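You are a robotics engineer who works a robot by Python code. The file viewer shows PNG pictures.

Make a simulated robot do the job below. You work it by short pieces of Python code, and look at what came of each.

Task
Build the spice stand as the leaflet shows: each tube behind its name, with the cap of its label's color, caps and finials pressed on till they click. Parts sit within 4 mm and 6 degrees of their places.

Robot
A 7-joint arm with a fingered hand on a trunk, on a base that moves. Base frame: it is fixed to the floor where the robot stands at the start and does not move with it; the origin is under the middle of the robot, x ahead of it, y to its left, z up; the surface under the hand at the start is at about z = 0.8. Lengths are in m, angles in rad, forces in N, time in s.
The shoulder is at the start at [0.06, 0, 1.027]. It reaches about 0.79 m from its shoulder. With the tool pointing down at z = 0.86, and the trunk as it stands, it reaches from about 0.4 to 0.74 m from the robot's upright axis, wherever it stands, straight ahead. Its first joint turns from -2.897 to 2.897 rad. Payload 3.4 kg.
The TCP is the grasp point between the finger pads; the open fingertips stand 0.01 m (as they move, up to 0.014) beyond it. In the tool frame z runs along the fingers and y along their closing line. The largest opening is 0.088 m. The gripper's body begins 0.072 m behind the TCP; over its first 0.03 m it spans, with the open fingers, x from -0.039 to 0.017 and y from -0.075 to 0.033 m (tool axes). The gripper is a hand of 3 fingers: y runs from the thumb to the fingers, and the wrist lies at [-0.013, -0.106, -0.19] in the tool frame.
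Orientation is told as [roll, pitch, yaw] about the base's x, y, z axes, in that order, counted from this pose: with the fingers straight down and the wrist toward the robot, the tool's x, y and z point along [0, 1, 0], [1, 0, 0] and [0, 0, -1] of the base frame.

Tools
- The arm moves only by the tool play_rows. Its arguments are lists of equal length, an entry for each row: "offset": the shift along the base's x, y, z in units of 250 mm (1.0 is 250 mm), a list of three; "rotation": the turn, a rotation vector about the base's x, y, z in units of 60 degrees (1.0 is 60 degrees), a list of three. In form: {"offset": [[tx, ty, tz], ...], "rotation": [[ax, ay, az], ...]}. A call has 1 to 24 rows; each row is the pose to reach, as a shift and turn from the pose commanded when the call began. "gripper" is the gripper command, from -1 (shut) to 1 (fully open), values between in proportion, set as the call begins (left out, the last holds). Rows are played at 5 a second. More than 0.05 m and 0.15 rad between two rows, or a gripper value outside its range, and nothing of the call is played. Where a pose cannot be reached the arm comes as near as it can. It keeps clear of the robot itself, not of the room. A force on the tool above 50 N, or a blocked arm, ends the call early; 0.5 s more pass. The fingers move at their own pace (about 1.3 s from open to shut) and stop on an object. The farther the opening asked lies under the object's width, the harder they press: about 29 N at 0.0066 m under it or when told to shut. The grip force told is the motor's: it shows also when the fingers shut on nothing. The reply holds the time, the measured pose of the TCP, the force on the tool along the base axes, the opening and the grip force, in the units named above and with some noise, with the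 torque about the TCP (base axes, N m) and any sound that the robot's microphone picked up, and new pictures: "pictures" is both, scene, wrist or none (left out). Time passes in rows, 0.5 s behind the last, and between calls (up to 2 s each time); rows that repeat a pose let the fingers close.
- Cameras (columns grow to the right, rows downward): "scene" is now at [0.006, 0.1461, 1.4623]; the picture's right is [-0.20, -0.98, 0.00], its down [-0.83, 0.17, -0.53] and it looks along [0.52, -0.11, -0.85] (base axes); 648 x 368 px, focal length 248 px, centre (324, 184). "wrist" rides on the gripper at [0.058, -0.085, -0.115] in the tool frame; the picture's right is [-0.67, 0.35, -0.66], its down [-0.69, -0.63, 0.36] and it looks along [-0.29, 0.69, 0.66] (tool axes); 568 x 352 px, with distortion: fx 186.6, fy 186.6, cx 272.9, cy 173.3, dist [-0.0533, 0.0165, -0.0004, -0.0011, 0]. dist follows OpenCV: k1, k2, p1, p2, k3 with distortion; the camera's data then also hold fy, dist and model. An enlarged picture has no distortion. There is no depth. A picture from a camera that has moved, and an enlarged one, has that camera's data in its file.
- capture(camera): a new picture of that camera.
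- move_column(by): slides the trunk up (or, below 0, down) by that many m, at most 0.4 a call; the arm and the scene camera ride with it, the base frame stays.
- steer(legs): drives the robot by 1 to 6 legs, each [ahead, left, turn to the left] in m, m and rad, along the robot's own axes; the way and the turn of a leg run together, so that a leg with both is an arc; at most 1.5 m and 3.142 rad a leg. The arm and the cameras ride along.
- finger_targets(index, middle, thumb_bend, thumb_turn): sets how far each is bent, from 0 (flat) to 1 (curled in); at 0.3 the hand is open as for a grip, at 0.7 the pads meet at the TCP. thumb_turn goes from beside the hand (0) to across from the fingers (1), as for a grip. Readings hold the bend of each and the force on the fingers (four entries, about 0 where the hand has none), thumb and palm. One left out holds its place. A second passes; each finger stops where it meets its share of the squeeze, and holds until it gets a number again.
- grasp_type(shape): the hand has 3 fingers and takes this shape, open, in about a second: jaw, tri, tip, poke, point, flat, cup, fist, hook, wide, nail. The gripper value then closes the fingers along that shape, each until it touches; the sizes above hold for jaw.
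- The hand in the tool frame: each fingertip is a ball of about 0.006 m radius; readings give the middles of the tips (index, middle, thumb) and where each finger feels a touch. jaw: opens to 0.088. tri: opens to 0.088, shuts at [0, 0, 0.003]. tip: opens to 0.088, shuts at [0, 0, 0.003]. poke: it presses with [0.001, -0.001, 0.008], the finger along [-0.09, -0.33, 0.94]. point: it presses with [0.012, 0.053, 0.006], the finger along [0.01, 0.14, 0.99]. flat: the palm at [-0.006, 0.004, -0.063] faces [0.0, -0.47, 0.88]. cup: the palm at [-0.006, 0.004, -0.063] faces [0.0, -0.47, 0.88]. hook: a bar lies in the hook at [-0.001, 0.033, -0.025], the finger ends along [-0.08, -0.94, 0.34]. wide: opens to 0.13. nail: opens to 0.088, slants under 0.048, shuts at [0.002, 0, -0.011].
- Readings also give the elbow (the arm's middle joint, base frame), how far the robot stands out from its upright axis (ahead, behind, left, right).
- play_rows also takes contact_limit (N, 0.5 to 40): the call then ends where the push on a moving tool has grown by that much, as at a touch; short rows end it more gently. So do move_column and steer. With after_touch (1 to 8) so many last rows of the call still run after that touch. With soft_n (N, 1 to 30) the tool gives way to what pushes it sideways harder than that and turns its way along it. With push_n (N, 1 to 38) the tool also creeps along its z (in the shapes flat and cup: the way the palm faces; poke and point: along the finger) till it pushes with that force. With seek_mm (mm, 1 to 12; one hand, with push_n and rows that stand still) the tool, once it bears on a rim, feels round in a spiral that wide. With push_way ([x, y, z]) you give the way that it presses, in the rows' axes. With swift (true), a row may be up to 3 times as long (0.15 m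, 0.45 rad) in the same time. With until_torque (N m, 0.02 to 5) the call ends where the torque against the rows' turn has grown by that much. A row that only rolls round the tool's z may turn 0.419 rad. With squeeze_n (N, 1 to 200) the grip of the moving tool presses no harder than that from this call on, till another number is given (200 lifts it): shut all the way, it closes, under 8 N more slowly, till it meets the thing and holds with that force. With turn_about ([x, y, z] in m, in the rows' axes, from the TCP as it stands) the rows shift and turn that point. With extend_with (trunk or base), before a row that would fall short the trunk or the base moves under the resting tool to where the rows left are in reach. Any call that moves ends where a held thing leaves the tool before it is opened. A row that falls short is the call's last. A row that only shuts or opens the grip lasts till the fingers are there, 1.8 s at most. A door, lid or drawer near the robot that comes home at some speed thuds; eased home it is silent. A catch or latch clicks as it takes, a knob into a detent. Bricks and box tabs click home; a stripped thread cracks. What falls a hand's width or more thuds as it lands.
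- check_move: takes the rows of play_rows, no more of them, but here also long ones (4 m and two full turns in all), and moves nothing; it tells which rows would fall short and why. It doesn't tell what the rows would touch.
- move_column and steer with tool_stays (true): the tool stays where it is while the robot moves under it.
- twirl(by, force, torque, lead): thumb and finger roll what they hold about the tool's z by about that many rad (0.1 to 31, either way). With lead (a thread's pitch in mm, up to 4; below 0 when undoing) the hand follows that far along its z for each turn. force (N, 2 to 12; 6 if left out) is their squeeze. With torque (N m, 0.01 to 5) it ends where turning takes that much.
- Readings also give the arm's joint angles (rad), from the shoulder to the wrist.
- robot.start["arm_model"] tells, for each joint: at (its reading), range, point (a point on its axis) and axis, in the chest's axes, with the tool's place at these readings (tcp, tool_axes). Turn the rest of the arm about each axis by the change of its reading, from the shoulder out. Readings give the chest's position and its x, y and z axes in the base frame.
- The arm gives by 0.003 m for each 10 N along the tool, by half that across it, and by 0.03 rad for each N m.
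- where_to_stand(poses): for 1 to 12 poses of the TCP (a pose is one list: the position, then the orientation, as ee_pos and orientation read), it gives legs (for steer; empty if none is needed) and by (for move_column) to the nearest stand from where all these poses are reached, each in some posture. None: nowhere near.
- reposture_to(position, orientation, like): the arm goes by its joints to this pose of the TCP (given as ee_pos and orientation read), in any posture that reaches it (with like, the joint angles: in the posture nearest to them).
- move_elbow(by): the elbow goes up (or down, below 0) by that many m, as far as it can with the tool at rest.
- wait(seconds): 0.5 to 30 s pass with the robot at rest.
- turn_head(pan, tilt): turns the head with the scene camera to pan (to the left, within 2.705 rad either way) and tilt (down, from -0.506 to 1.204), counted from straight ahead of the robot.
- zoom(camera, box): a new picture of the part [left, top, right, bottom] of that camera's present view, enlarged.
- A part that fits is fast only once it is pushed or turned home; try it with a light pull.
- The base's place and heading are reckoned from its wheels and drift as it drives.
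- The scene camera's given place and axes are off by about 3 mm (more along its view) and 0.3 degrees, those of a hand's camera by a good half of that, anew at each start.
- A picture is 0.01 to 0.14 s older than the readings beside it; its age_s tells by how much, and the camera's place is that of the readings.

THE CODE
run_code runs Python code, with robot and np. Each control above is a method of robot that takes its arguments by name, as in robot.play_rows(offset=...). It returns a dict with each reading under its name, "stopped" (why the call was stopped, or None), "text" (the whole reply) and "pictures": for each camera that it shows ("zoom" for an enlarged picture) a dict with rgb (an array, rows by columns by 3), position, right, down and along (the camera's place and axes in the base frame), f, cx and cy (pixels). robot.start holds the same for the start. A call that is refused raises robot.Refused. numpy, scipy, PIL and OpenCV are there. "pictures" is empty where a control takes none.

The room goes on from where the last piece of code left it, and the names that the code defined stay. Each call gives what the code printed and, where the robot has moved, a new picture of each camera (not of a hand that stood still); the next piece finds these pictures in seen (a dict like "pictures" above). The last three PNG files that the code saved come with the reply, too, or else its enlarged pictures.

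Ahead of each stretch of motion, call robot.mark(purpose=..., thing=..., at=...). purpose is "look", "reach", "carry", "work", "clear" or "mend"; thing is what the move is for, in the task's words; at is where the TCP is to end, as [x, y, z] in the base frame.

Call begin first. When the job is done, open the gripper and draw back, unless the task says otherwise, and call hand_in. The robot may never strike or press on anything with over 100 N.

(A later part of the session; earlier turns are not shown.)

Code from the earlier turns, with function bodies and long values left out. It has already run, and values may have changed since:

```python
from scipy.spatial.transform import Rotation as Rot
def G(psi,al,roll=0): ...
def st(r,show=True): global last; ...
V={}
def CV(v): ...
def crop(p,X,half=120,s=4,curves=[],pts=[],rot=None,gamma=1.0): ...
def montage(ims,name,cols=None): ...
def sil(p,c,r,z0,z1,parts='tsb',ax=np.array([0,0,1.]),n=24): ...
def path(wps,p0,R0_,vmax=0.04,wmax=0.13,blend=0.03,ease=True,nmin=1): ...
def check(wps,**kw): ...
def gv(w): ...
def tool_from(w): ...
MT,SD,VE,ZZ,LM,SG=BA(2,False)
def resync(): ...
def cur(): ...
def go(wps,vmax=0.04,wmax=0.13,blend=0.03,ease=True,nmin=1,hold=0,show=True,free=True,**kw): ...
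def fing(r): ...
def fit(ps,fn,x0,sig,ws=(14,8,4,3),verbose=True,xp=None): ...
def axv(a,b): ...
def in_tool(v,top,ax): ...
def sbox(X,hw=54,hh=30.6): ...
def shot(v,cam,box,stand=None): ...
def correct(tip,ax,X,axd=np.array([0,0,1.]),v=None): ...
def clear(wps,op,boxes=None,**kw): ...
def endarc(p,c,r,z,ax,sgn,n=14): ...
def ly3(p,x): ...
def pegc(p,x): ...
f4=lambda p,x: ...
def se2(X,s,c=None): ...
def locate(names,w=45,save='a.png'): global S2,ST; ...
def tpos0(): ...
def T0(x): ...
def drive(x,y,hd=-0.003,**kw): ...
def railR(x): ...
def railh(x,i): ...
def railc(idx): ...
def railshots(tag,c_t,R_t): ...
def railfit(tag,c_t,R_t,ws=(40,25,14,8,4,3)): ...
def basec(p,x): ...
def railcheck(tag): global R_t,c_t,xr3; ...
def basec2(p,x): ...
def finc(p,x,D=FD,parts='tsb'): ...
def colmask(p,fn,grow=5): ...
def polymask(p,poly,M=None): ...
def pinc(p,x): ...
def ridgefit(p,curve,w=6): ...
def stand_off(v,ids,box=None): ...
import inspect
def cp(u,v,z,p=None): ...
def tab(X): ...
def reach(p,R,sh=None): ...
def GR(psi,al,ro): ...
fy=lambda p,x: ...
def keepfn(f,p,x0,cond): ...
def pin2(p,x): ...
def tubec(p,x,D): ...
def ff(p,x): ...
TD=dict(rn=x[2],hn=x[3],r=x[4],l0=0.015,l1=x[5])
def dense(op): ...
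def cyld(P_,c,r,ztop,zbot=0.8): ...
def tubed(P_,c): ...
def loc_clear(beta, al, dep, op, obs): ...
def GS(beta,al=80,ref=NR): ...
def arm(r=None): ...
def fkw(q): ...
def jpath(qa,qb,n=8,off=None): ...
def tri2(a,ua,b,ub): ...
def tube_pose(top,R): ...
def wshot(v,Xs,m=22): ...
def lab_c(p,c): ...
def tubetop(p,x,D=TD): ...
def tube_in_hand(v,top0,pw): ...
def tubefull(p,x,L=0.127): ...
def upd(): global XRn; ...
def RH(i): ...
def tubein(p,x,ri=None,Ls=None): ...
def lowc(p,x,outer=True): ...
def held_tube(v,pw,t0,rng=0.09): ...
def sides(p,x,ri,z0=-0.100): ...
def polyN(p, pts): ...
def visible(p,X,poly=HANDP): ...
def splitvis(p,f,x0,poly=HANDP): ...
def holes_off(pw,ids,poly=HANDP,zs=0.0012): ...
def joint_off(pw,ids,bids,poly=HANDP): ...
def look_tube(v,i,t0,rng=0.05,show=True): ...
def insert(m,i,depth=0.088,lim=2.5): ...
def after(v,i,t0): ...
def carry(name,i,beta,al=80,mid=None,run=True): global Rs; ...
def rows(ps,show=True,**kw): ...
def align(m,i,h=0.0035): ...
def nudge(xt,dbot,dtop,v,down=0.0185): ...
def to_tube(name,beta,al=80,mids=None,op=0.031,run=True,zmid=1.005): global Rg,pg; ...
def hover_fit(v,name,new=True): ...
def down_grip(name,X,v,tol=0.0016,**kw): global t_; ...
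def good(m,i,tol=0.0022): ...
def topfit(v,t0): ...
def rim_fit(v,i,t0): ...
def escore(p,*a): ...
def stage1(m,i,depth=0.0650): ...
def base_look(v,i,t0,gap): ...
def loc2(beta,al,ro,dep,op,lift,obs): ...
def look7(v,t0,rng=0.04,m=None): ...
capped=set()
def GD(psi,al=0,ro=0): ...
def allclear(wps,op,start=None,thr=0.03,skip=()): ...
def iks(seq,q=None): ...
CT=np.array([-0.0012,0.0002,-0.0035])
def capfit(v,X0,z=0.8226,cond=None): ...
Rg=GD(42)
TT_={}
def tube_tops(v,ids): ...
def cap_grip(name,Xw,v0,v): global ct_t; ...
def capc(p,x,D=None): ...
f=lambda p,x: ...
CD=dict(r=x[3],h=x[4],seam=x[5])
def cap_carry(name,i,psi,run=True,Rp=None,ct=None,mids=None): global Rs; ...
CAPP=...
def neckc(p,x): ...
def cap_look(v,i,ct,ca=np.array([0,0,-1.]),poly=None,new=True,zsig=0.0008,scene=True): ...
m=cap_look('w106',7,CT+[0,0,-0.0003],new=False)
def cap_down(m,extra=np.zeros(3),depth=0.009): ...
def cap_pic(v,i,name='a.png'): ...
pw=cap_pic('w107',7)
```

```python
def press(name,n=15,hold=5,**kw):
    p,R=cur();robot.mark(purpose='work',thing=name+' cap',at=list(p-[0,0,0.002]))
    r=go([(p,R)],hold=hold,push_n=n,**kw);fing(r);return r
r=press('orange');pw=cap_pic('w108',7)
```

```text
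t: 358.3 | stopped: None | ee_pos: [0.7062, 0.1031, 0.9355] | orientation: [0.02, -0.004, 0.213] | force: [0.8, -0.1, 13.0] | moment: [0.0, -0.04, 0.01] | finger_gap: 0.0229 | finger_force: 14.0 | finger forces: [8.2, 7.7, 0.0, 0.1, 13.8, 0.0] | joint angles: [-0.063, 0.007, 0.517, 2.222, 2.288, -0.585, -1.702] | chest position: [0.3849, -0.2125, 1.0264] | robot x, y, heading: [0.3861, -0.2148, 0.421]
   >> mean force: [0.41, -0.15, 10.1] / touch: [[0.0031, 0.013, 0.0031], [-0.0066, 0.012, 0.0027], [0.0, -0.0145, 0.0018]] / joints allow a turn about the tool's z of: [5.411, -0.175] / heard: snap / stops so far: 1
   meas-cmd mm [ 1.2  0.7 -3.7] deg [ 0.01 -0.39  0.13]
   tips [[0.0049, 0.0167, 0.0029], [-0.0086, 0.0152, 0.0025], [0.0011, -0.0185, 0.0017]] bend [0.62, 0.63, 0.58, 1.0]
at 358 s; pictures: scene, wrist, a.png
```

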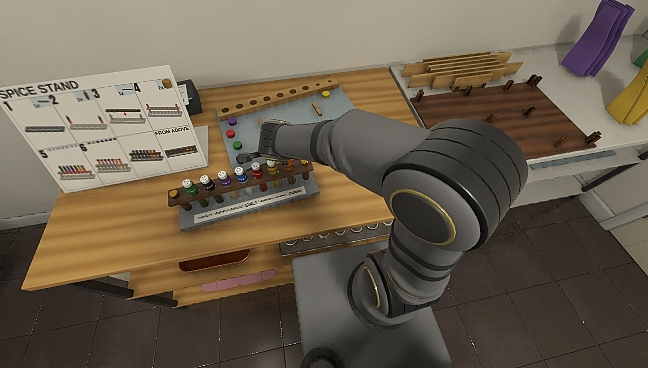

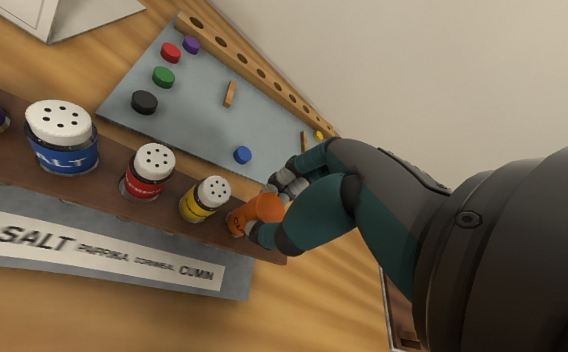

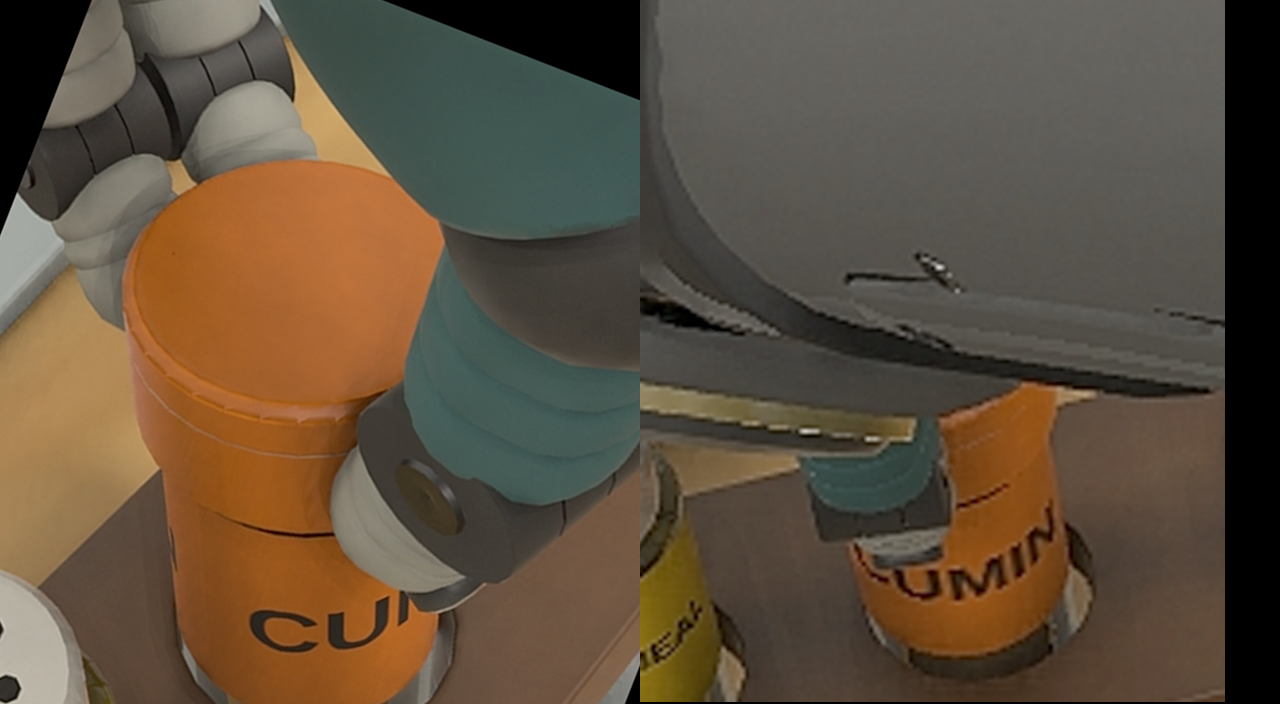

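```python
def pull(name,i,v,zseat):
    p,R=cur();F=last['force'][2];up=(zseat-p[2])+max(F,0)*0.0003+0.003
    r=go([(p+[0,0,up],R)],nmin=3,free=False,show=False);resync();st(r)
    top=np.r_[LM['h%d'%i][:2],0.9378];pw=cap_pic(v,i);print('   lifted',round((cur()[0][2]-zseat)*1000,1));return r
r=pull('orange',7,'w109',0.9380)
```

```text
t: 359.4 | stopped: None | ee_pos: [0.7036, 0.1048, 0.939] | orientation: [0.019, 0.001, 0.21] | force: [0.9, -0.5, -0.6] | moment: [0.0, -0.09, 0.01] | finger_gap: 0.0225 | finger_force: 14.2 | finger forces: [7.5, 6.4, 0.1, 0.0, 12.1, 0.0] | joint angles: [-0.063, -0.005, 0.517, 2.215, 2.321, -0.599, -1.733] | chest position: [0.3851, -0.2125, 1.0251] | robot x, y, heading: [0.3861, -0.2148, 0.421]
   >> touch: [[0.0033, 0.0134, 0.0027], [-0.0069, 0.0119, 0.003], [0.0004, -0.0151, 0.0009]] / joints allow a turn about the tool's z of: [5.411, -0.175] / stops so far: 1
   lifted 1.5
at 359 s; pictures: scene, wrist, a.png
```

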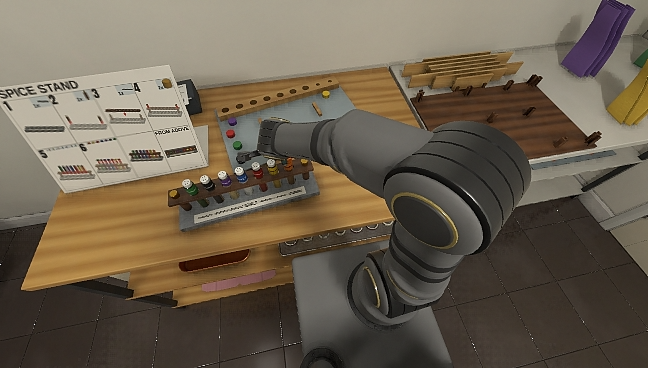

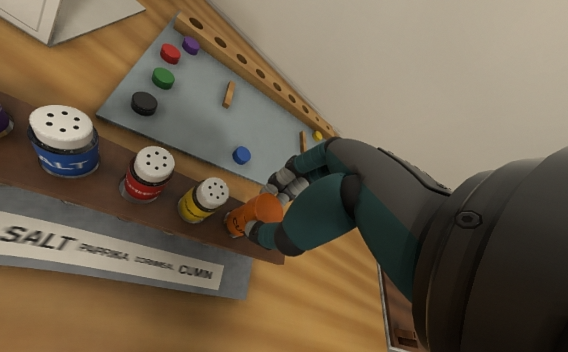

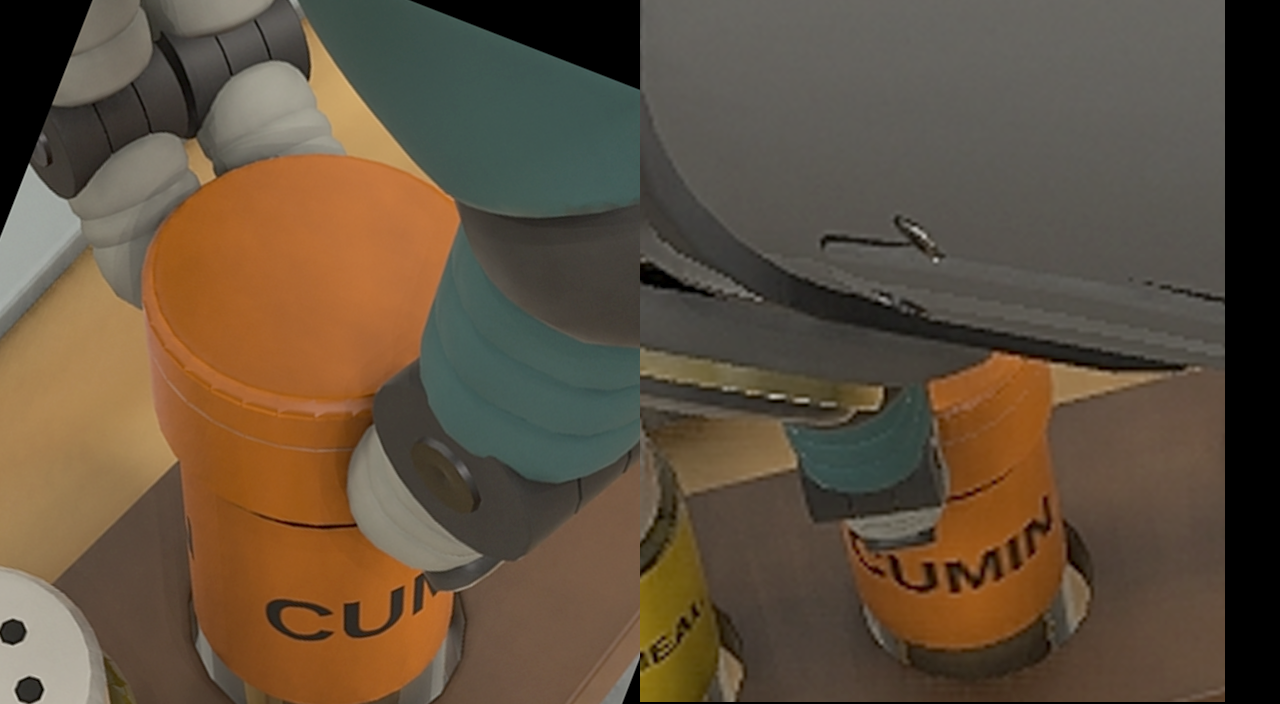

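```python
def let_go(name,i,zseat):
    p,R=cur();robot.mark(purpose='clear',thing=name+' cap',at=list(p+[0,0,0.03]))
    r=go([(np.r_[p[:2],min(p[2],zseat)],R)],free=False,show=False,ease=False)
    r=go([cur()],gripper=gv(0.038),free=False);fing(r);capped.add(i);resync();return r
def to_cap(name,psi,run=True,Rn=None,ct=None,mids=None,op=0.038,hov=0.026):
    global Rg
    Rg=GD(psi) if Rn is None else Rn;pg=np.r_[LM[name][:2],0.8222]-Rg@(CT if ct is None else ct);p,R=cur();d=pg-p;d[2]=0;n=np.linalg.norm(d)
    wps=[(p+[0,0,0.04],R)]+(mids or [(np.r_[(p+d/n*min(0.085,0.7*n))[:2],0.98],Rot.from_matrix([R,Rg,Rg]).mean().as_matrix())])+[(pg+[0,0,0.085],Rg),(pg+[0,0,hov],Rg)]
    allclear(wps+[(pg,Rg)],op,skip=[name]);r=check(wps+[(pg,Rg)])
    if run and 'every row' in r['text']:
        robot.mark(purpose='reach',thing=name+' cap',at=list(pg));r=go(wps,vmax=0.036,blend=0.035);arm()
    return r
exec(inspect.getsource(capfit).replace('z=0.8226','z=0.8222'));exec(inspect.getsource(cap_grip).replace('0.8226-0.0036','0.8222-0.0034'))
r=let_go('orange',7,0.9380);pw=cap_pic('w110',7,'b.png')
r=to_cap('blue',45)
Xw,t=capfit('w111',np.r_[LM['blue'][:2],0.8222])
```

```text
t: 361.0 | stopped: None | ee_pos: [0.7042, 0.1039, 0.9379] | orientation: [0.021, 0.005, 0.209] | force: [0.6, 0.4, 1.2] | moment: [-0.01, 0.05, 0.0] | finger_gap: 0.0379 | finger_force: 0.0 | finger forces: [0.0, 0.0, 0.1, 0.0, 0.0, 0.0] | joint angles: [-0.063, -0.005, 0.517, 2.218, 2.32, -0.595, -1.73] | chest position: [0.385, -0.2126, 1.0252] | robot x, y, heading: [0.3861, -0.2148, 0.421]
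   >> mean force: [0.2, -0.01, -0.36] / joints allow a turn about the tool's z of: [5.411, -0.175] / stops so far: 1
   meas-cmd mm [ 0.5 -0.8  0.4] deg [0.05 0.21 0.03]
   tips [[0.0052, 0.0251, 0.0035], [-0.0098, 0.0245, 0.0025], [-0.0002, -0.0261, 0.002]] bend [0.53, 0.54, 0.55, 1.0]
   clear mm {'h6': (23.9, 'thumb'), 'h7': (3.6, 'idx')}
10 rows: every row is in reach
t: 363.6 | stopped: None | ee_pos: [0.8413, 0.1601, 0.8442] | orientation: [0.002, -0.005, -0.364] | force: [1.1, 0.0, 0.1] | moment: [-0.01, -0.01, 0.03] | finger_gap: 0.0384 | finger_force: 0.1 | finger forces: [0.0, 0.0, 0.0, 0.0, 0.0, 0.0] | joint angles: [-0.241, 0.796, 0.349, 1.438, 2.059, -1.025, -1.251] | chest position: [0.3855, -0.2123, 1.0252] | robot x, y, heading: [0.3861, -0.2148, 0.421]
   >> joints allow a turn about the tool's z of: [0.873, -1.396] / stops so far: 1
   meas-cmd mm [1.2 0.4 0.6] deg [ 0.   -0.31  0.11]
   elbow(table) [ 0.521 -0.292  1.183] links [[0.322, -0.355, 1.025], [0.522, -0.294, 1.185], [0.607, -0.24, 1.154], [0.743, -0.132, 1.034]]
   fit n [38] inl 20 med 0.97 sig [0.0002 0.0001]
   cap [0.8405 0.1582 0.8222] off [ 0.0011 -0.0005  0.    ] in tool [-0.0022  0.0007  0.0242] view-tracked [0.0002 0.0004 0.0014]
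at 364 s; pictures: scene, wrist, b.png, a.png
```

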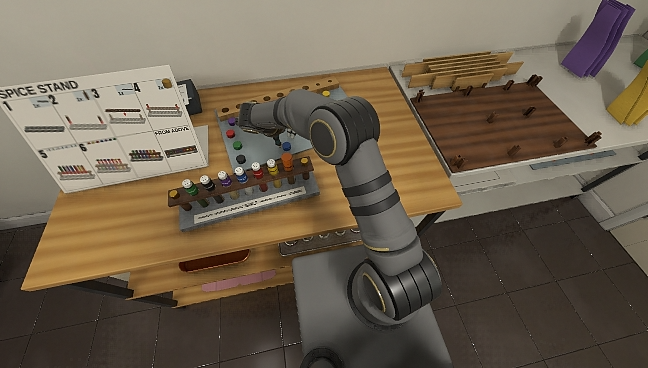

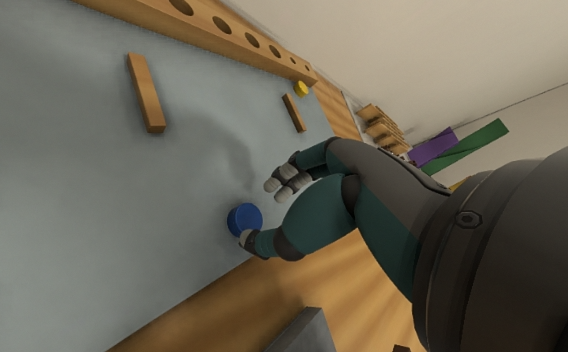

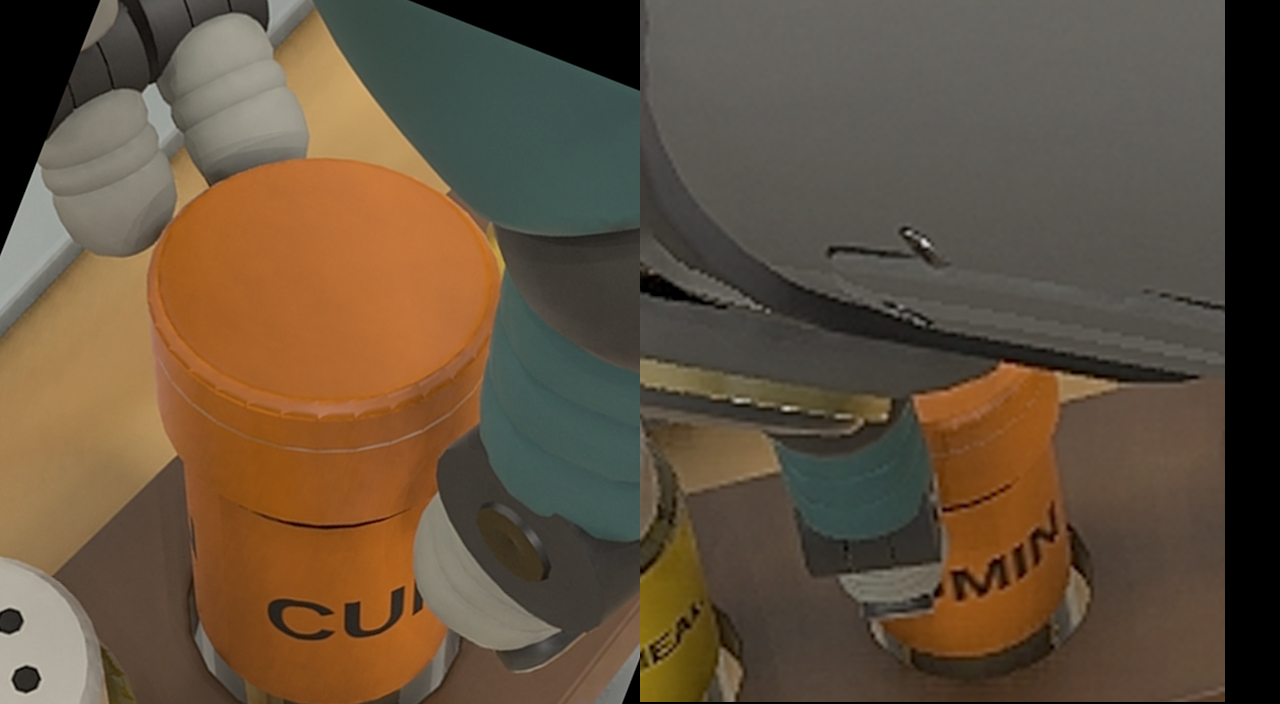

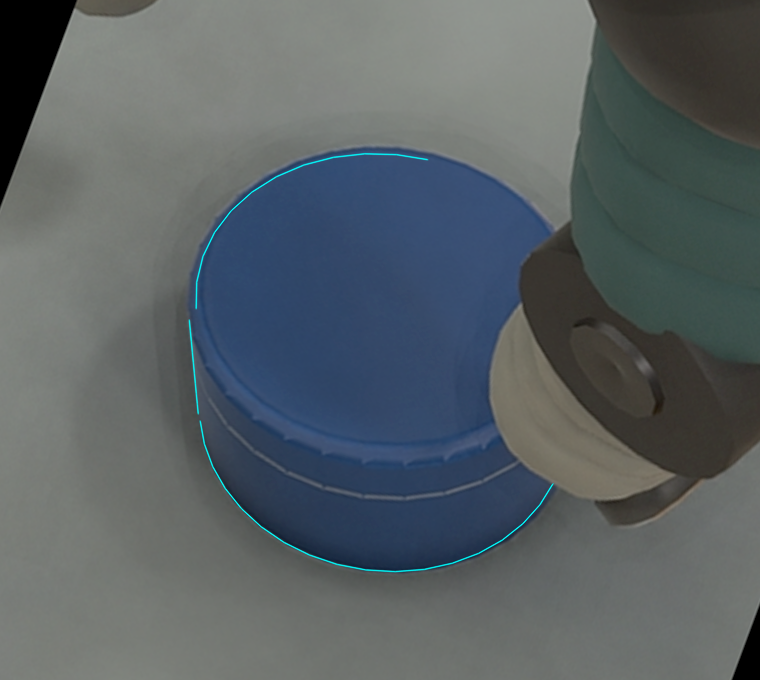

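```python
ok=cap_grip('blue',Xw,'w111','w112');print(ok)
if ok:
    r=cap_carry('blue',4,78)
    m=cap_look('w113',4,CT+[0,0,-0.0003])
```

```text
t: 365.4 | stopped: None | ee_pos: [0.8411, 0.1591, 0.8185] | orientation: [-0.004, 0.003, -0.363] | force: [-0.4, -0.6, -0.6] | moment: [0.0, -0.01, 0.0] | finger_gap: 0.0384 | finger_force: 0.0 | finger forces: [0.0, 0.0, 0.0, 0.0, 0.0, 0.0] | joint angles: [-0.248, 0.852, 0.335, 1.435, 2.032, -0.993, -1.213] | chest position: [0.3855, -0.2123, 1.0252] | robot x, y, heading: [0.3861, -0.2148, 0.421]
   >> joints allow a turn about the tool's z of: [0.873, -1.396] / stops so far: 1
   meas-cmd mm [ 0.8 -0.1 -0.1] deg [-0.11  0.19  0.13]
   tips [[0.0052, 0.0251, 0.0035], [-0.0095, 0.0247, 0.0038], [-0.0002, -0.0261, 0.002]] bend [0.53, 0.53, 0.53, 1.0]
   fit n [32] inl 23 med 0.63 sig [0.0002 0.0002]
   cap [0.8409 0.1583 0.8222] off [0.0003 0.0001 0.    ] in tool [-0.0012  0.0005 -0.0032] view-tracked [0.0004 0.0002 0.0002]
t: 367.2 | stopped: None | ee_pos: [0.8411, 0.1591, 0.8185] | orientation: [-0.004, 0.003, -0.363] | force: [0.0, -0.1, 1.2] | moment: [0.0, -0.04, 0.01] | finger_gap: 0.0234 | finger_force: 14.1 | finger forces: [8.1, 4.9, 0.0, 0.1, 12.3, 0.0] | joint angles: [-0.248, 0.852, 0.335, 1.435, 2.032, -0.993, -1.213] | chest position: [0.3855, -0.2123, 1.0252] | robot x, y, heading: [0.3862, -0.2148, 0.421]
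   >> mean force: [0.14, 0.04, 0.44] / touch: [[0.0032, 0.015, 0.003], [-0.0068, 0.0125, 0.0033], [0.001, -0.0135, 0.0017]] / joints allow a turn about the tool's z of: [0.873, -1.396] / stops so far: 1
   meas-cmd mm [ 0.6 -0.1 -0. ] deg [-0.08  0.12  0.09]
   tips [[0.0054, 0.018, 0.0035], [-0.0087, 0.0165, 0.0026], [-0.0001, -0.0175, 0.0029]] bend [0.59, 0.6, 0.6, 1.0]
True
   clear mm {'h4': (17.3, 'idx'), 'h5': (25.1, 'mid')}
10 rows: every row is in reach
t: 369.7 | stopped: None | ee_pos: [0.6404, 0.2123, 0.9647] | orientation: [-0.001, -0.002, 0.21] | force: [1.3, 0.5, 0.4] | moment: [0.01, -0.02, 0.0] | finger_gap: 0.0231 | finger_force: 13.8 | finger forces: [8.1, 4.8, 0.1, 0.1, 12.3, 0.0] | joint angles: [-0.29, 0.272, 0.681, 1.854, 2.197, -0.998, -1.496] | chest position: [0.385, -0.2123, 1.0252] | robot x, y, heading: [0.3862, -0.2148, 0.421]
   >> touch: [[0.0038, 0.015, 0.003], [-0.0084, 0.0135, 0.0035], [0.0008, -0.0126, 0.0015]] / joints allow a turn about the tool's z of: [1.571, -0.873] / stops so far: 1
   meas-cmd mm [-1.4 -0.8  1. ] deg [-0.04 -0.15 -0.04]
   tips [[0.0054, 0.018, 0.0035], [-0.0087, 0.0165, 0.0026], [-0.0001, -0.0175, 0.0029]] bend [0.59, 0.61, 0.6, 1.0]
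   elbow(table) [ 0.408 -0.305  1.27 ] links [[0.322, -0.355, 1.025], [0.407, -0.307, 1.269], [0.465, -0.221, 1.252], [0.558, -0.059, 1.153]]
   fit n [65] inl 61 med 0.19 sig [0.0006 0.0002 0.0007 0.0152 0.0129]
   fit n [79] inl 56 med 0.51 sig [0.0001 0.0001 0.0001]
   cap tilt [ 0.6 -0.5] in tool [ 0.0002  0.0018 -0.0055] [-0.0124  0.0109 -0.9999] | tube off [-0.0009  0.0002  0.0005] | cap bottom - neck top [-0.0001  0.0009  0.0166]
at 370 s; pictures: scene, wrist, a.png
```

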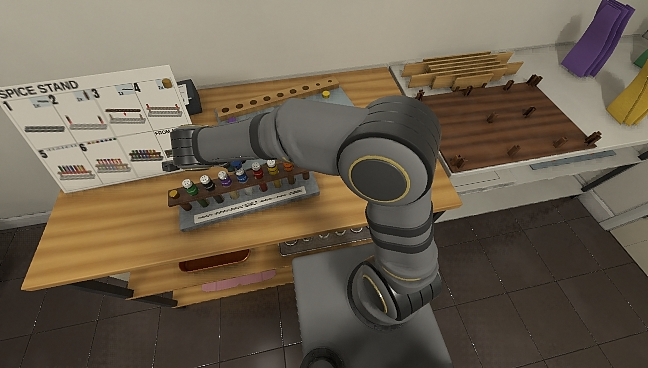

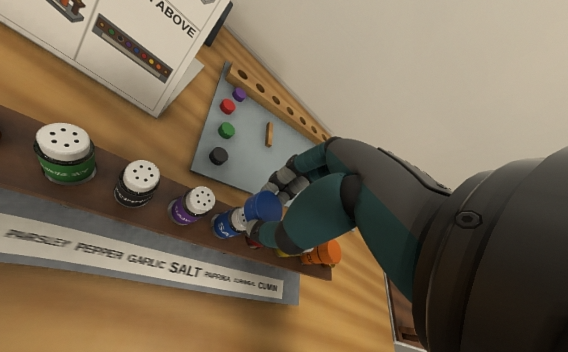

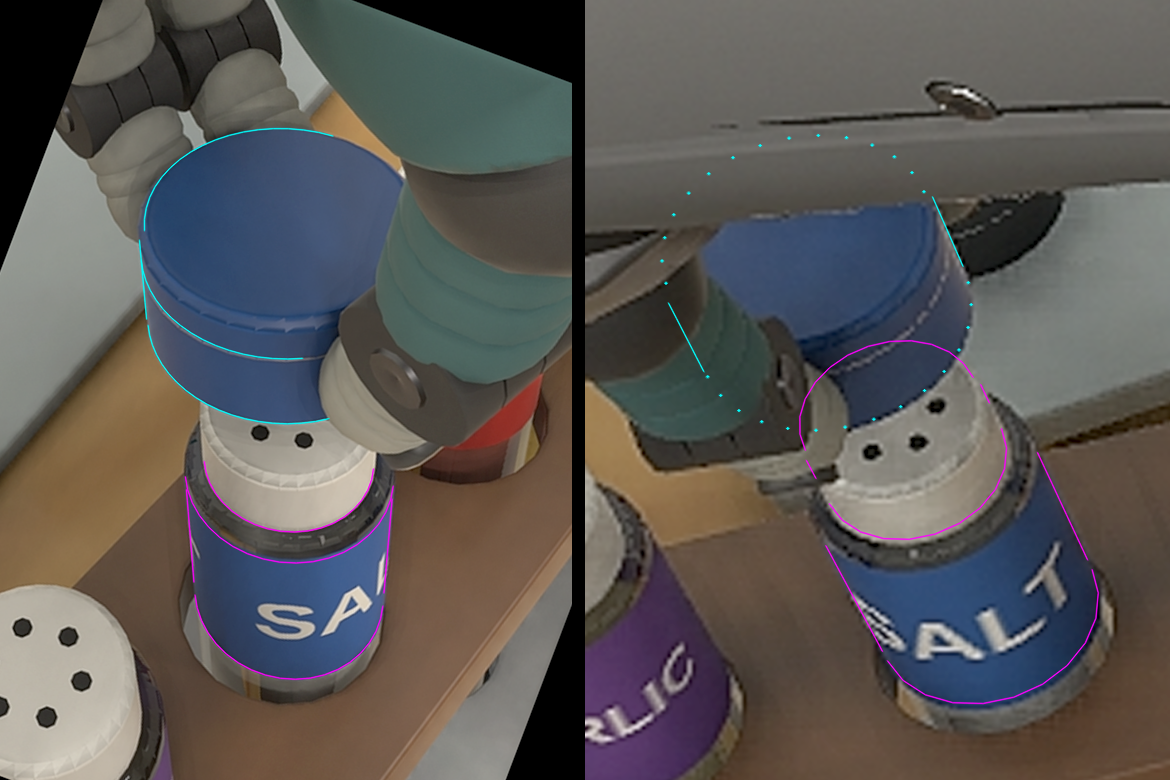

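```python
def seat(name,i,m,v,extra=np.zeros(3)):
    r,dd=cap_down(m,extra)
    if dd<0.0058: cap_pic(v+'a',i);print('NOT ON');return None
    z0=cur()[0][2]-max(0,0.0102-dd)*0.8
    r=press(name)
    if 'snap' not in r['text']: cap_pic(v+'a',i);print('NO SNAP');return None
    zs=min(z0,cur()[0][2]+0.003)
    cap_pic(v+'a',i,'b.png');r=pull(name,i,v+'b',zs);return zs
zs=seat('blue',4,m,'w114');print(zs)
```

```text
t: 371.5 | stopped: None | ee_pos: [0.6413, 0.2132, 0.9391] | orientation: [-0.01, -0.004, 0.208] | force: [-0.6, 0.3, 1.5] | moment: [0.04, -0.02, 0.01] | finger_gap: 0.0231 | finger_force: 13.6 | finger forces: [8.0, 4.8, 0.0, 0.0, 12.4, 0.0] | joint angles: [-0.311, 0.323, 0.66, 1.883, 2.131, -0.97, -1.424] | chest position: [0.385, -0.2124, 1.0252] | robot x, y, heading: [0.3861, -0.2148, 0.421]
   >> touch: [[0.0043, 0.0146, 0.0027], [-0.0081, 0.0135, 0.0022], [0.0018, -0.0123, 0.0025]] / joints allow a turn about the tool's z of: [1.745, -0.698] / stops so far: 1
   meas-cmd mm [0.5 0.4 1. ] deg [-0.    0.31 -0.08]
   tips [[0.0054, 0.018, 0.0035], [-0.0087, 0.0165, 0.0026], [-0.0001, -0.0175, 0.0029]] bend [0.59, 0.61, 0.6, 1.0]
   cap bottom below neck top mm 8.7
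t: 373.4 | stopped: None | ee_pos: [0.6406, 0.2117, 0.9351] | orientation: [-0.005, -0.008, 0.21] | force: [0.2, 0.7, 11.8] | moment: [0.03, -0.06, 0.02] | finger_gap: 0.0234 | finger_force: 13.8 | finger forces: [8.8, 5.5, 0.1, 0.1, 13.8, 0.0] | joint angles: [-0.316, 0.33, 0.656, 1.894, 2.112, -0.96, -1.401] | chest position: [0.3862, -0.2128, 1.0265] | robot x, y, heading: [0.3862, -0.2148, 0.421]
   >> mean force: [-0.23, -0.04, 10.06] / touch: [[0.0037, 0.0149, 0.0033], [-0.0087, 0.0128, 0.0023], [0.0006, -0.0131, 0.0015]] / joints allow a turn about the tool's z of: [1.745, -1.222] / heard: snap / stops so far: 1
   meas-cmd mm [-0.6 -0.6 -2.7] deg [ 0.35  0.01 -0.04]
   tips [[0.0054, 0.018, 0.0035], [-0.0086, 0.0159, 0.0029], [-0.0001, -0.0175, 0.0029]] bend [0.6, 0.61, 0.6, 1.0]
t: 374.2 | stopped: None | ee_pos: [0.641, 0.2125, 0.9359] | orientation: [-0.005, -0.008, 0.21] | force: [-0.9, 0.2, 1.9] | moment: [0.02, -0.09, 0.02] | finger_gap: 0.0229 | finger_force: 14.3 | finger forces: [8.2, 4.6, 0.0, 0.0, 12.4, 0.0] | joint angles: [-0.312, 0.325, 0.658, 1.89, 2.121, -0.965, -1.412] | chest position: [0.3858, -0.2128, 1.0265] | robot x, y, heading: [0.3861, -0.2148, 0.421]
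   >> touch: [[0.0041, 0.0157, 0.003], [-0.0081, 0.0131, 0.0029], [-0.0001, -0.0124, 0.0018]] / joints allow a turn about the tool's z of: [1.745, -1.222] / stops so far: 1
   lifted -1.2
0.9373303362449812
at 374 s; pictures: scene, wrist, b.png, a.png
```

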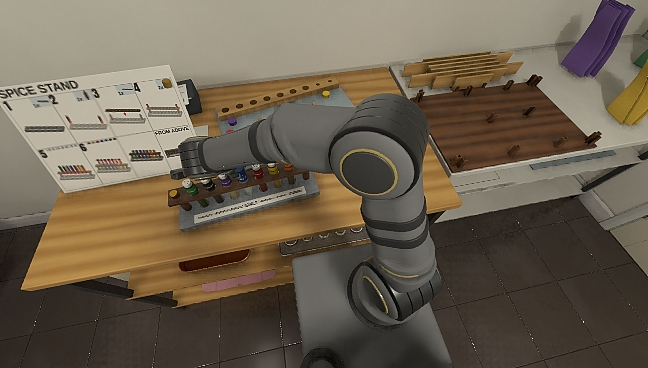

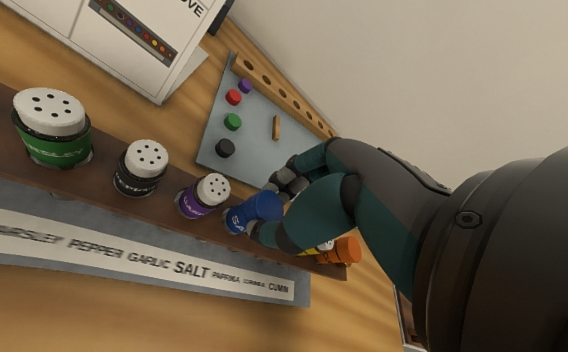

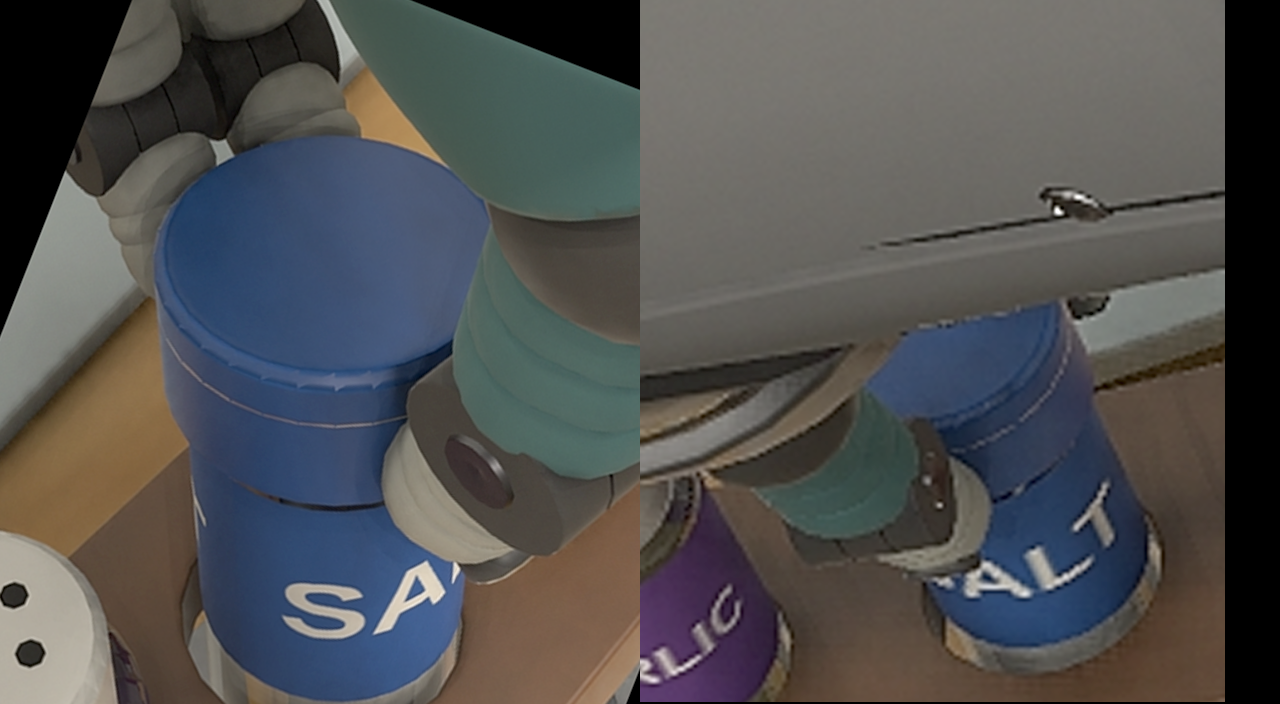

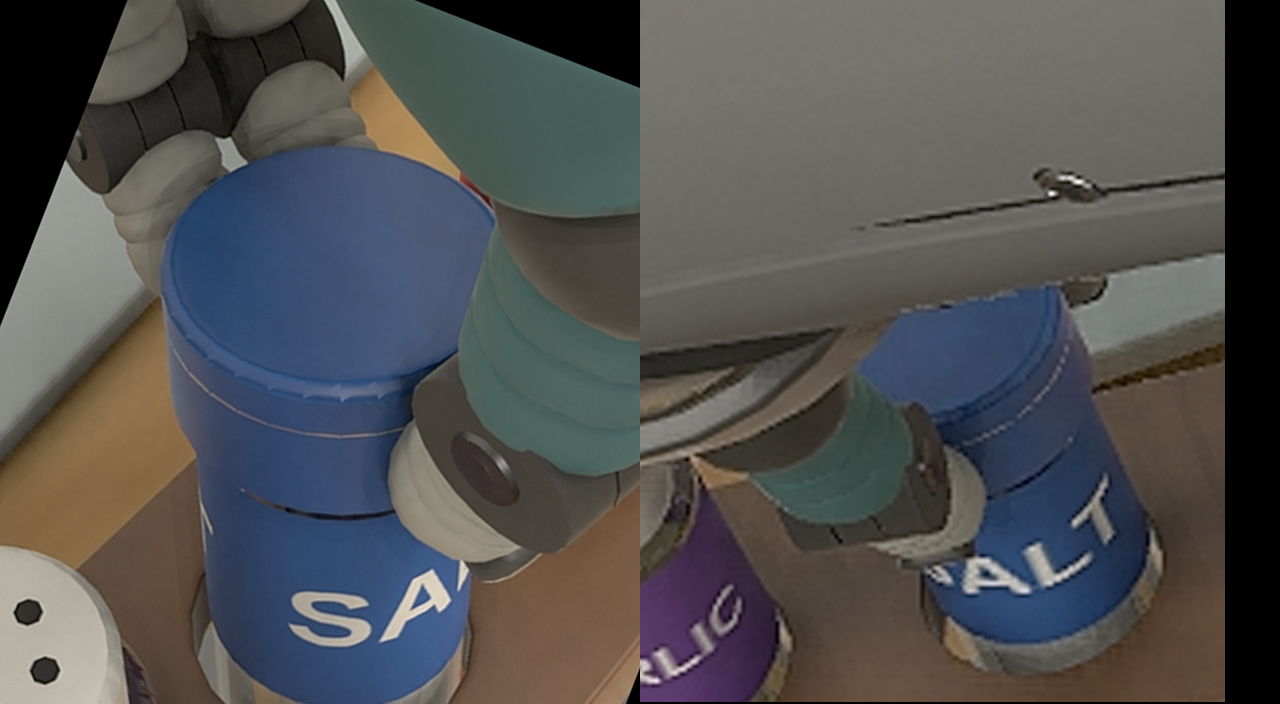

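```python
p,R=cur();r=go([(p+[0,0,0.004],R)],nmin=2,free=False);resync();pw=cap_pic('w115',4);print(cur()[0])
```

```text
t: 375.0 | stopped: None | ee_pos: [0.6412, 0.2126, 0.9404] | orientation: [-0.007, -0.008, 0.21] | force: [0.2, -0.3, -0.1] | moment: [-0.02, -0.01, 0.03] | finger_gap: 0.023 | finger_force: 14.1 | finger forces: [8.0, 4.5, 0.1, 0.0, 12.0, 0.0] | joint angles: [-0.307, 0.316, 0.661, 1.887, 2.131, -0.969, -1.424] | chest position: [0.3859, -0.2127, 1.0267] | robot x, y, heading: [0.3861, -0.2148, 0.421]
   >> touch: [[0.0043, 0.015, 0.0033], [-0.0083, 0.0131, 0.0031], [0.0, -0.0128, 0.0024]] / joints allow a turn about the tool's z of: [1.745, -0.698] / stops so far: 1
   meas-cmd mm [0.8 0.5 0.3] deg [-0.12 -0.04 -0.01]
[0.6414 0.2121 0.9405]
at 375 s; pictures: scene, wrist, a.png
```

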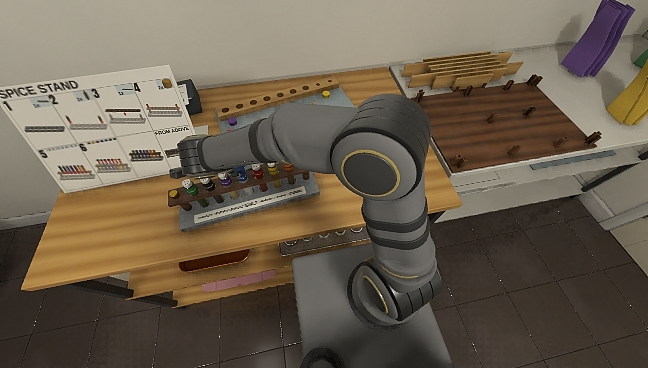

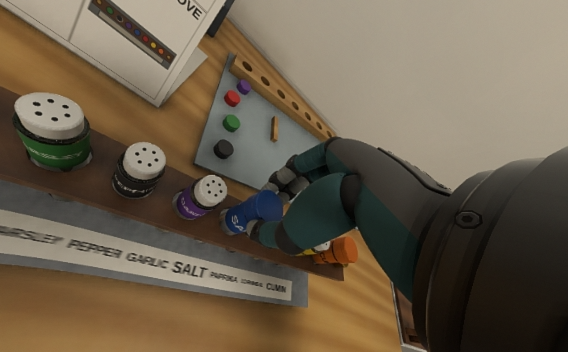

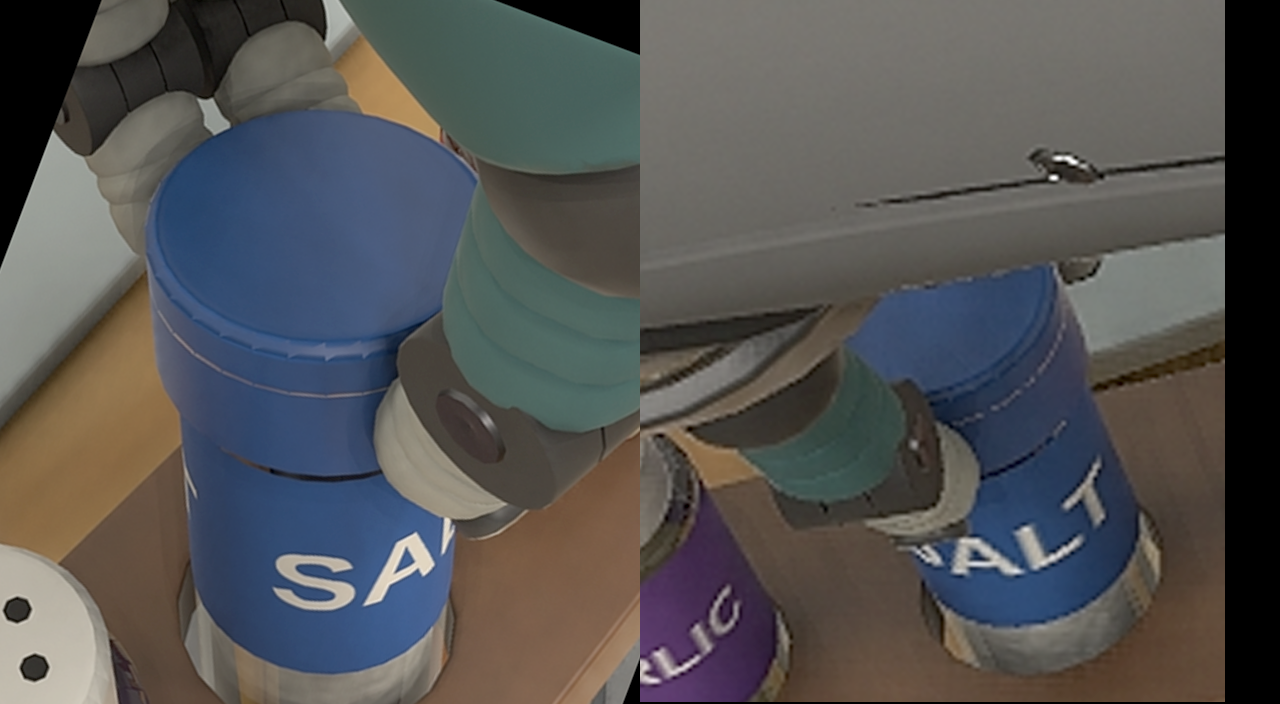

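```python
r=let_go('blue',4,0.9368)
exec(inspect.getsource(pull).replace('up=(zseat-p[2])+max(F,0)*0.0003+0.003','up=max(F,0)*0.00075+0.0035') if False else '')
def pull(name,i,v,zseat):
    p,R=cur();F=last['force'][2];up=max(F,0)*0.0007+0.0032
    r=go([(p+[0,0,up],R)],nmin=3,free=False,show=False);resync();st(r)
    pw=cap_pic(v,i);print('   lifted',round((cur()[0][2]-zseat)*1000,1));return r
PM,PTH=np.array([-0.009,0.018,0.0032]),np.array([0.0,-0.018,0.0024]);PC=(PM+PTH)/2
def G2(psi,al):
    ro=min(np.arange(-20,0,0.1),key=lambda ro:abs((G(0,al,ro)@(PM-PTH))[2]));return GD(psi,al,ro),ro
def pose2(X,R,h=0.0108): return np.r_[X[:2],0.8073+h]-R@PC
for al in (32,36,40,45):
    for psi in (30,36,42,48):
        R_,ro=G2(psi,al);p_=pose2(LM['yellow'],R_);print(al,psi,round(ro,1),round(reach(p_,R_),4),end='');allclear([(p_,R_)],0.038,start=(p_+[0,0,0.05],R_),skip=['yellow'])
```

```text
t: 376.9 | stopped: None | ee_pos: [0.6401, 0.2121, 0.9375] | orientation: [-0.005, -0.008, 0.21] | force: [0.0, -0.5, -0.4] | moment: [-0.03, 0.0, 0.03] | finger_gap: 0.0367 | finger_force: 0.1 | finger forces: [0.0, 0.1, 0.0, 0.0, 0.0, 0.1] | joint angles: [-0.311, 0.319, 0.66, 1.89, 2.126, -0.965, -1.415] | chest position: [0.3858, -0.2127, 1.0267] | robot x, y, heading: [0.3861, -0.2148, 0.421]
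   >> mean force: [0.32, 0.02, -0.26] / joints allow a turn about the tool's z of: [1.745, -1.222] / stops so far: 1
   meas-cmd mm [-1.2  0.   1. ] deg [0.1  0.03 0.  ]
   tips [[0.0051, 0.0253, 0.0022], [-0.009, 0.0244, 0.0031], [0.0, -0.0245, 0.0022]] bend [0.53, 0.53, 0.56, 1.0]
32 30 -10.3 0.5886   clear mm {'rack': (4.8, 'idx')}
32 36 -10.3 0.5811   clear mm {'rack': (2.5, 'idx')}
32 42 -10.3 0.5758   clear mm {'rack': (-0.0, 'idx')}
32 48 -10.3 0.5728   clear mm {'rack': (-2.5, 'idx')}
36 30 -11.7 0.5813   clear mm {'rack': (5.7, 'idx')}
36 36 -11.7 0.5738   clear mm {'rack': (3.4, 'idx')}
36 42 -11.7 0.5687   clear mm {'rack': (1.2, 'idx')}
36 48 -11.7 0.5661   clear mm {'rack': (-1.2, 'idx')}
40 30 -13.4 0.5754   clear mm {'rack': (6.8, 'idx')}
40 36 -13.4 0.5678   clear mm {'rack': (4.5, 'idx')}
40 42 -13.4 0.5627   clear mm {'rack': (2.3, 'idx')}
40 48 -13.4 0.5601   clear mm {'rack': (0.3, 'idx')}
45 30 -15.7 0.57   clear mm {'rack': (8.5, 'idx')}
45 36 -15.7 0.5621   clear mm {'rack': (6.1, 'idx')}
45 42 -15.7 0.5568   clear mm {'rack': (3.8, 'idx')}
45 48 -15.7 0.5542   clear mm {'rack': (1.7, 'idx')}
at 377 s; pictures: scene, wrist
```

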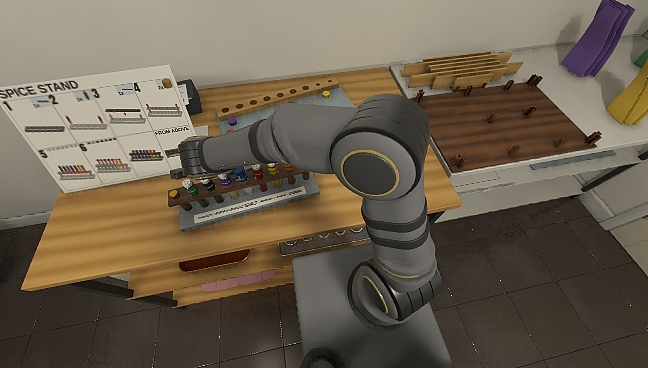

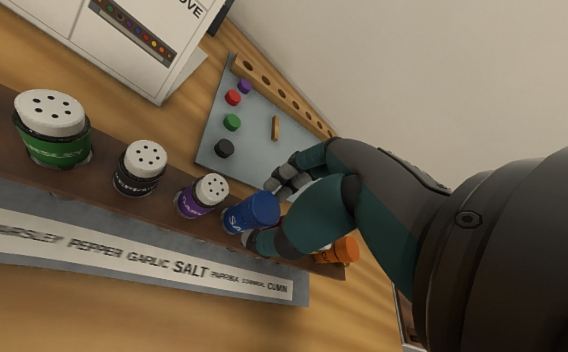

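```python
RY,ro=G2(36,40);pY=pose2(LM['yellow'],RY);p,R=cur()
wps=[(p+[0,0,0.04],R),(T0([0.77,-0.15,0.985]),GD(62,10,-3)),(T0([0.97,-0.33,0.92]),GD(40,33,-11)),(pY+[0,0,0.06],RY),(pY+[0,0,0.024],RY)]
allclear(wps+[(pY,RY)],0.038,skip=['yellow']);r=check(wps+[(pY,RY)])
q=iks([('w',p_,R_) for p_,R_ in path(wps+[(pY,RY)],*cur())[::2]]+[('g',pY,RY)])
for psi in (60,70,100,110,120):
    R6=G2(psi,40)[0];p6=np.r_[LM['h6'][:2],0.9378]-R6@PC;print(psi,end=' ');allclear([(p6,R6)],0.034,start=(p6+[0,0,0.04],R6),skip=['h6'])
    iks([('  ',p_,R_) for p_,R_ in path([(T0([0.9,-0.3,0.95]),G2((psi+36)/2,40)[0]),(p6+[0,0,0.035],R6),(p6,R6)],pY,RY)[2::4]]+[('  g',p6,R6)],q)
```

```text
clear mm {'h3': (25.9, 'thumb'), 'h4': (3.2, 'idx'), 'h5': (17.0, 'mid'), 'rack': (4.5, 'idx')}
17 rows: every row is in reach
w [-0.31  0.29  0.66  1.86  2.18 -1.   -1.48] 0.0 [ 0.41  -0.305  1.269] 0.398
w [-0.19  0.26  0.63  1.83  2.19 -0.95 -1.47] 0.0 [ 0.409 -0.318  1.272] 0.404
w [-0.05  0.31  0.61  1.78  2.12 -0.87 -1.37] 0.0 [ 0.427 -0.33   1.266] 0.415
w [ 0.06  0.41  0.58  1.75  1.91 -0.77 -1.16] 0.0 [ 0.454 -0.345  1.254] 0.42
w [ 0.15  0.57  0.56  1.65  1.68 -0.72 -0.95] 0.0 [ 0.488 -0.362  1.231] 0.439
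w [ 0.21  0.76  0.55  1.47  1.49 -0.7  -0.78] 0.0 [ 0.522 -0.38   1.196] 0.471
w [ 0.21  1.02  0.55  1.14  1.39 -0.68 -0.74] 0.0 [ 0.558 -0.388  1.139] 0.518
w [ 0.14  1.35  0.55  0.65  1.41 -0.62 -0.87] 0.0 [ 0.583 -0.374  1.055] 0.563
w [ 0.11  1.47  0.55  0.55  1.35 -0.59 -0.83] 0.0 [ 0.585 -0.367  1.023] 0.568
g [ 0.11  1.47  0.55  0.55  1.35 -0.59 -0.83] 0.0 [ 0.585 -0.367  1.023] 0.568
60    clear mm {'h5': (10.2, 'thumb'), 'h7': (-2.6, 'mid')}
   [ 0.26  0.97  0.53  1.36  1.08 -0.64 -0.38] 0.0 [ 0.551 -0.398  1.149] 0.488
   [ 0.25  0.43  0.54  1.96  1.1  -0.58 -0.16] 0.0 [ 0.457 -0.372  1.252] 0.378
   [ 0.04  0.04  0.59  2.36  1.25 -0.6  -0.02] 0.0 [ 0.361 -0.338  1.286] 0.285
   [-0.16  0.01  0.64  2.5   1.29 -0.74  0.11] 0.0 [ 0.349 -0.331  1.287] 0.249
  g [-0.16  0.01  0.64  2.5   1.29 -0.74  0.11] 0.0 [ 0.349 -0.331  1.287] 0.249
70    clear mm {'h5': (13.9, 'thumb'), 'h7': (1.9, 'mid')}
   [ 0.28  0.96  0.53  1.37  1.05 -0.6  -0.37] 0.0 [ 0.549 -0.401  1.151] 0.486
   [ 0.3   0.41  0.53  1.97  0.94 -0.47 -0.09] 0.0 [ 0.453 -0.377  1.254] 0.374
   [ 0.12 -0.    0.57  2.39  0.93 -0.44  0.15] 0.0 [ 0.352 -0.341  1.288] 0.275
   [-0.06 -0.06  0.62  2.56  0.95 -0.56  0.28] 0.0 [ 0.334 -0.335  1.289] 0.233
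  g [-0.06 -0.06  0.62  2.56  0.95 -0.56  0.28] 0.0 [ 0.334 -0.335  1.289] 0.233
100    clear mm {'h5': (25.8, 'thumb'), 'h7': (17.5, 'mid')}
   [ 0.32  0.95  0.53  1.39  0.93 -0.47 -0.34] 0.0 [ 0.545 -0.412  1.154] 0.483
   [ 0.46  0.43  0.55  1.95  0.05 -0.23  0.53] 0.0 [ 0.452 -0.399  1.251] 0.379
   [ 0.41  0.04  0.57  2.35 -0.81 -0.39  1.41] 0.0 [ 0.365 -0.354  1.286] 0.286
   [ 0.32 -0.03  0.59  2.53 -0.74 -0.52  1.31] 0.0 [ 0.349 -0.344  1.288] 0.241
  g [ 0.32 -0.03  0.59  2.53 -0.74 -0.52  1.31] 0.0 [ 0.349 -0.344  1.288] 0.241
110    clear mm {'h5': (24.9, 'idx'), 'h7': (21.0, 'thumb')}
   [ 0.34  0.95  0.53  1.4   0.89 -0.43 -0.33] 0.0 [ 0.544 -0.415  1.154] 0.482
   [ 0.52  0.46  0.58  1.92 -0.47 -0.21  0.95] 0.0 [ 0.455 -0.409  1.247] 0.386
   [ 0.49  0.1   0.59  2.29 -1.17 -0.48  1.61] 0.0 [ 0.379 -0.365  1.283] 0.301
   [ 0.42  0.05  0.6   2.45 -1.12 -0.61  1.47] 0.0 [ 0.369 -0.355  1.285] 0.261
  g [ 0.42  0.05  0.6   2.45 -1.12 -0.61  1.47] 0.0 [ 0.369 -0.355  1.285] 0.261
120    clear mm {'h5': (21.0, 'idx'), 'h7': (15.2, 'thumb')}
   [ 0.35  0.96  0.53  1.39  0.85 -0.39 -0.32] 0.0 [ 0.544 -0.418  1.152] 0.484
   [ 0.52  0.49  0.55  1.87 -1.01 -0.24  1.41] 0.0 [ 0.46  -0.414  1.243] 0.396
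   [ 0.51  0.17  0.55  2.21 -1.45 -0.58  1.73] 0.0 [ 0.396 -0.376  1.278] 0.321
   [ 0.45  0.15  0.57  2.35 -1.42 -0.7   1.58] 0.0 [ 0.391 -0.368  1.28 ] 0.287
  g [ 0.45  0.15  0.57  2.35 -1.42 -0.7   1.58] 0.0 [ 0.391 -0.368  1.28 ] 0.287
at 377 s; pictures: scene, wrist
```

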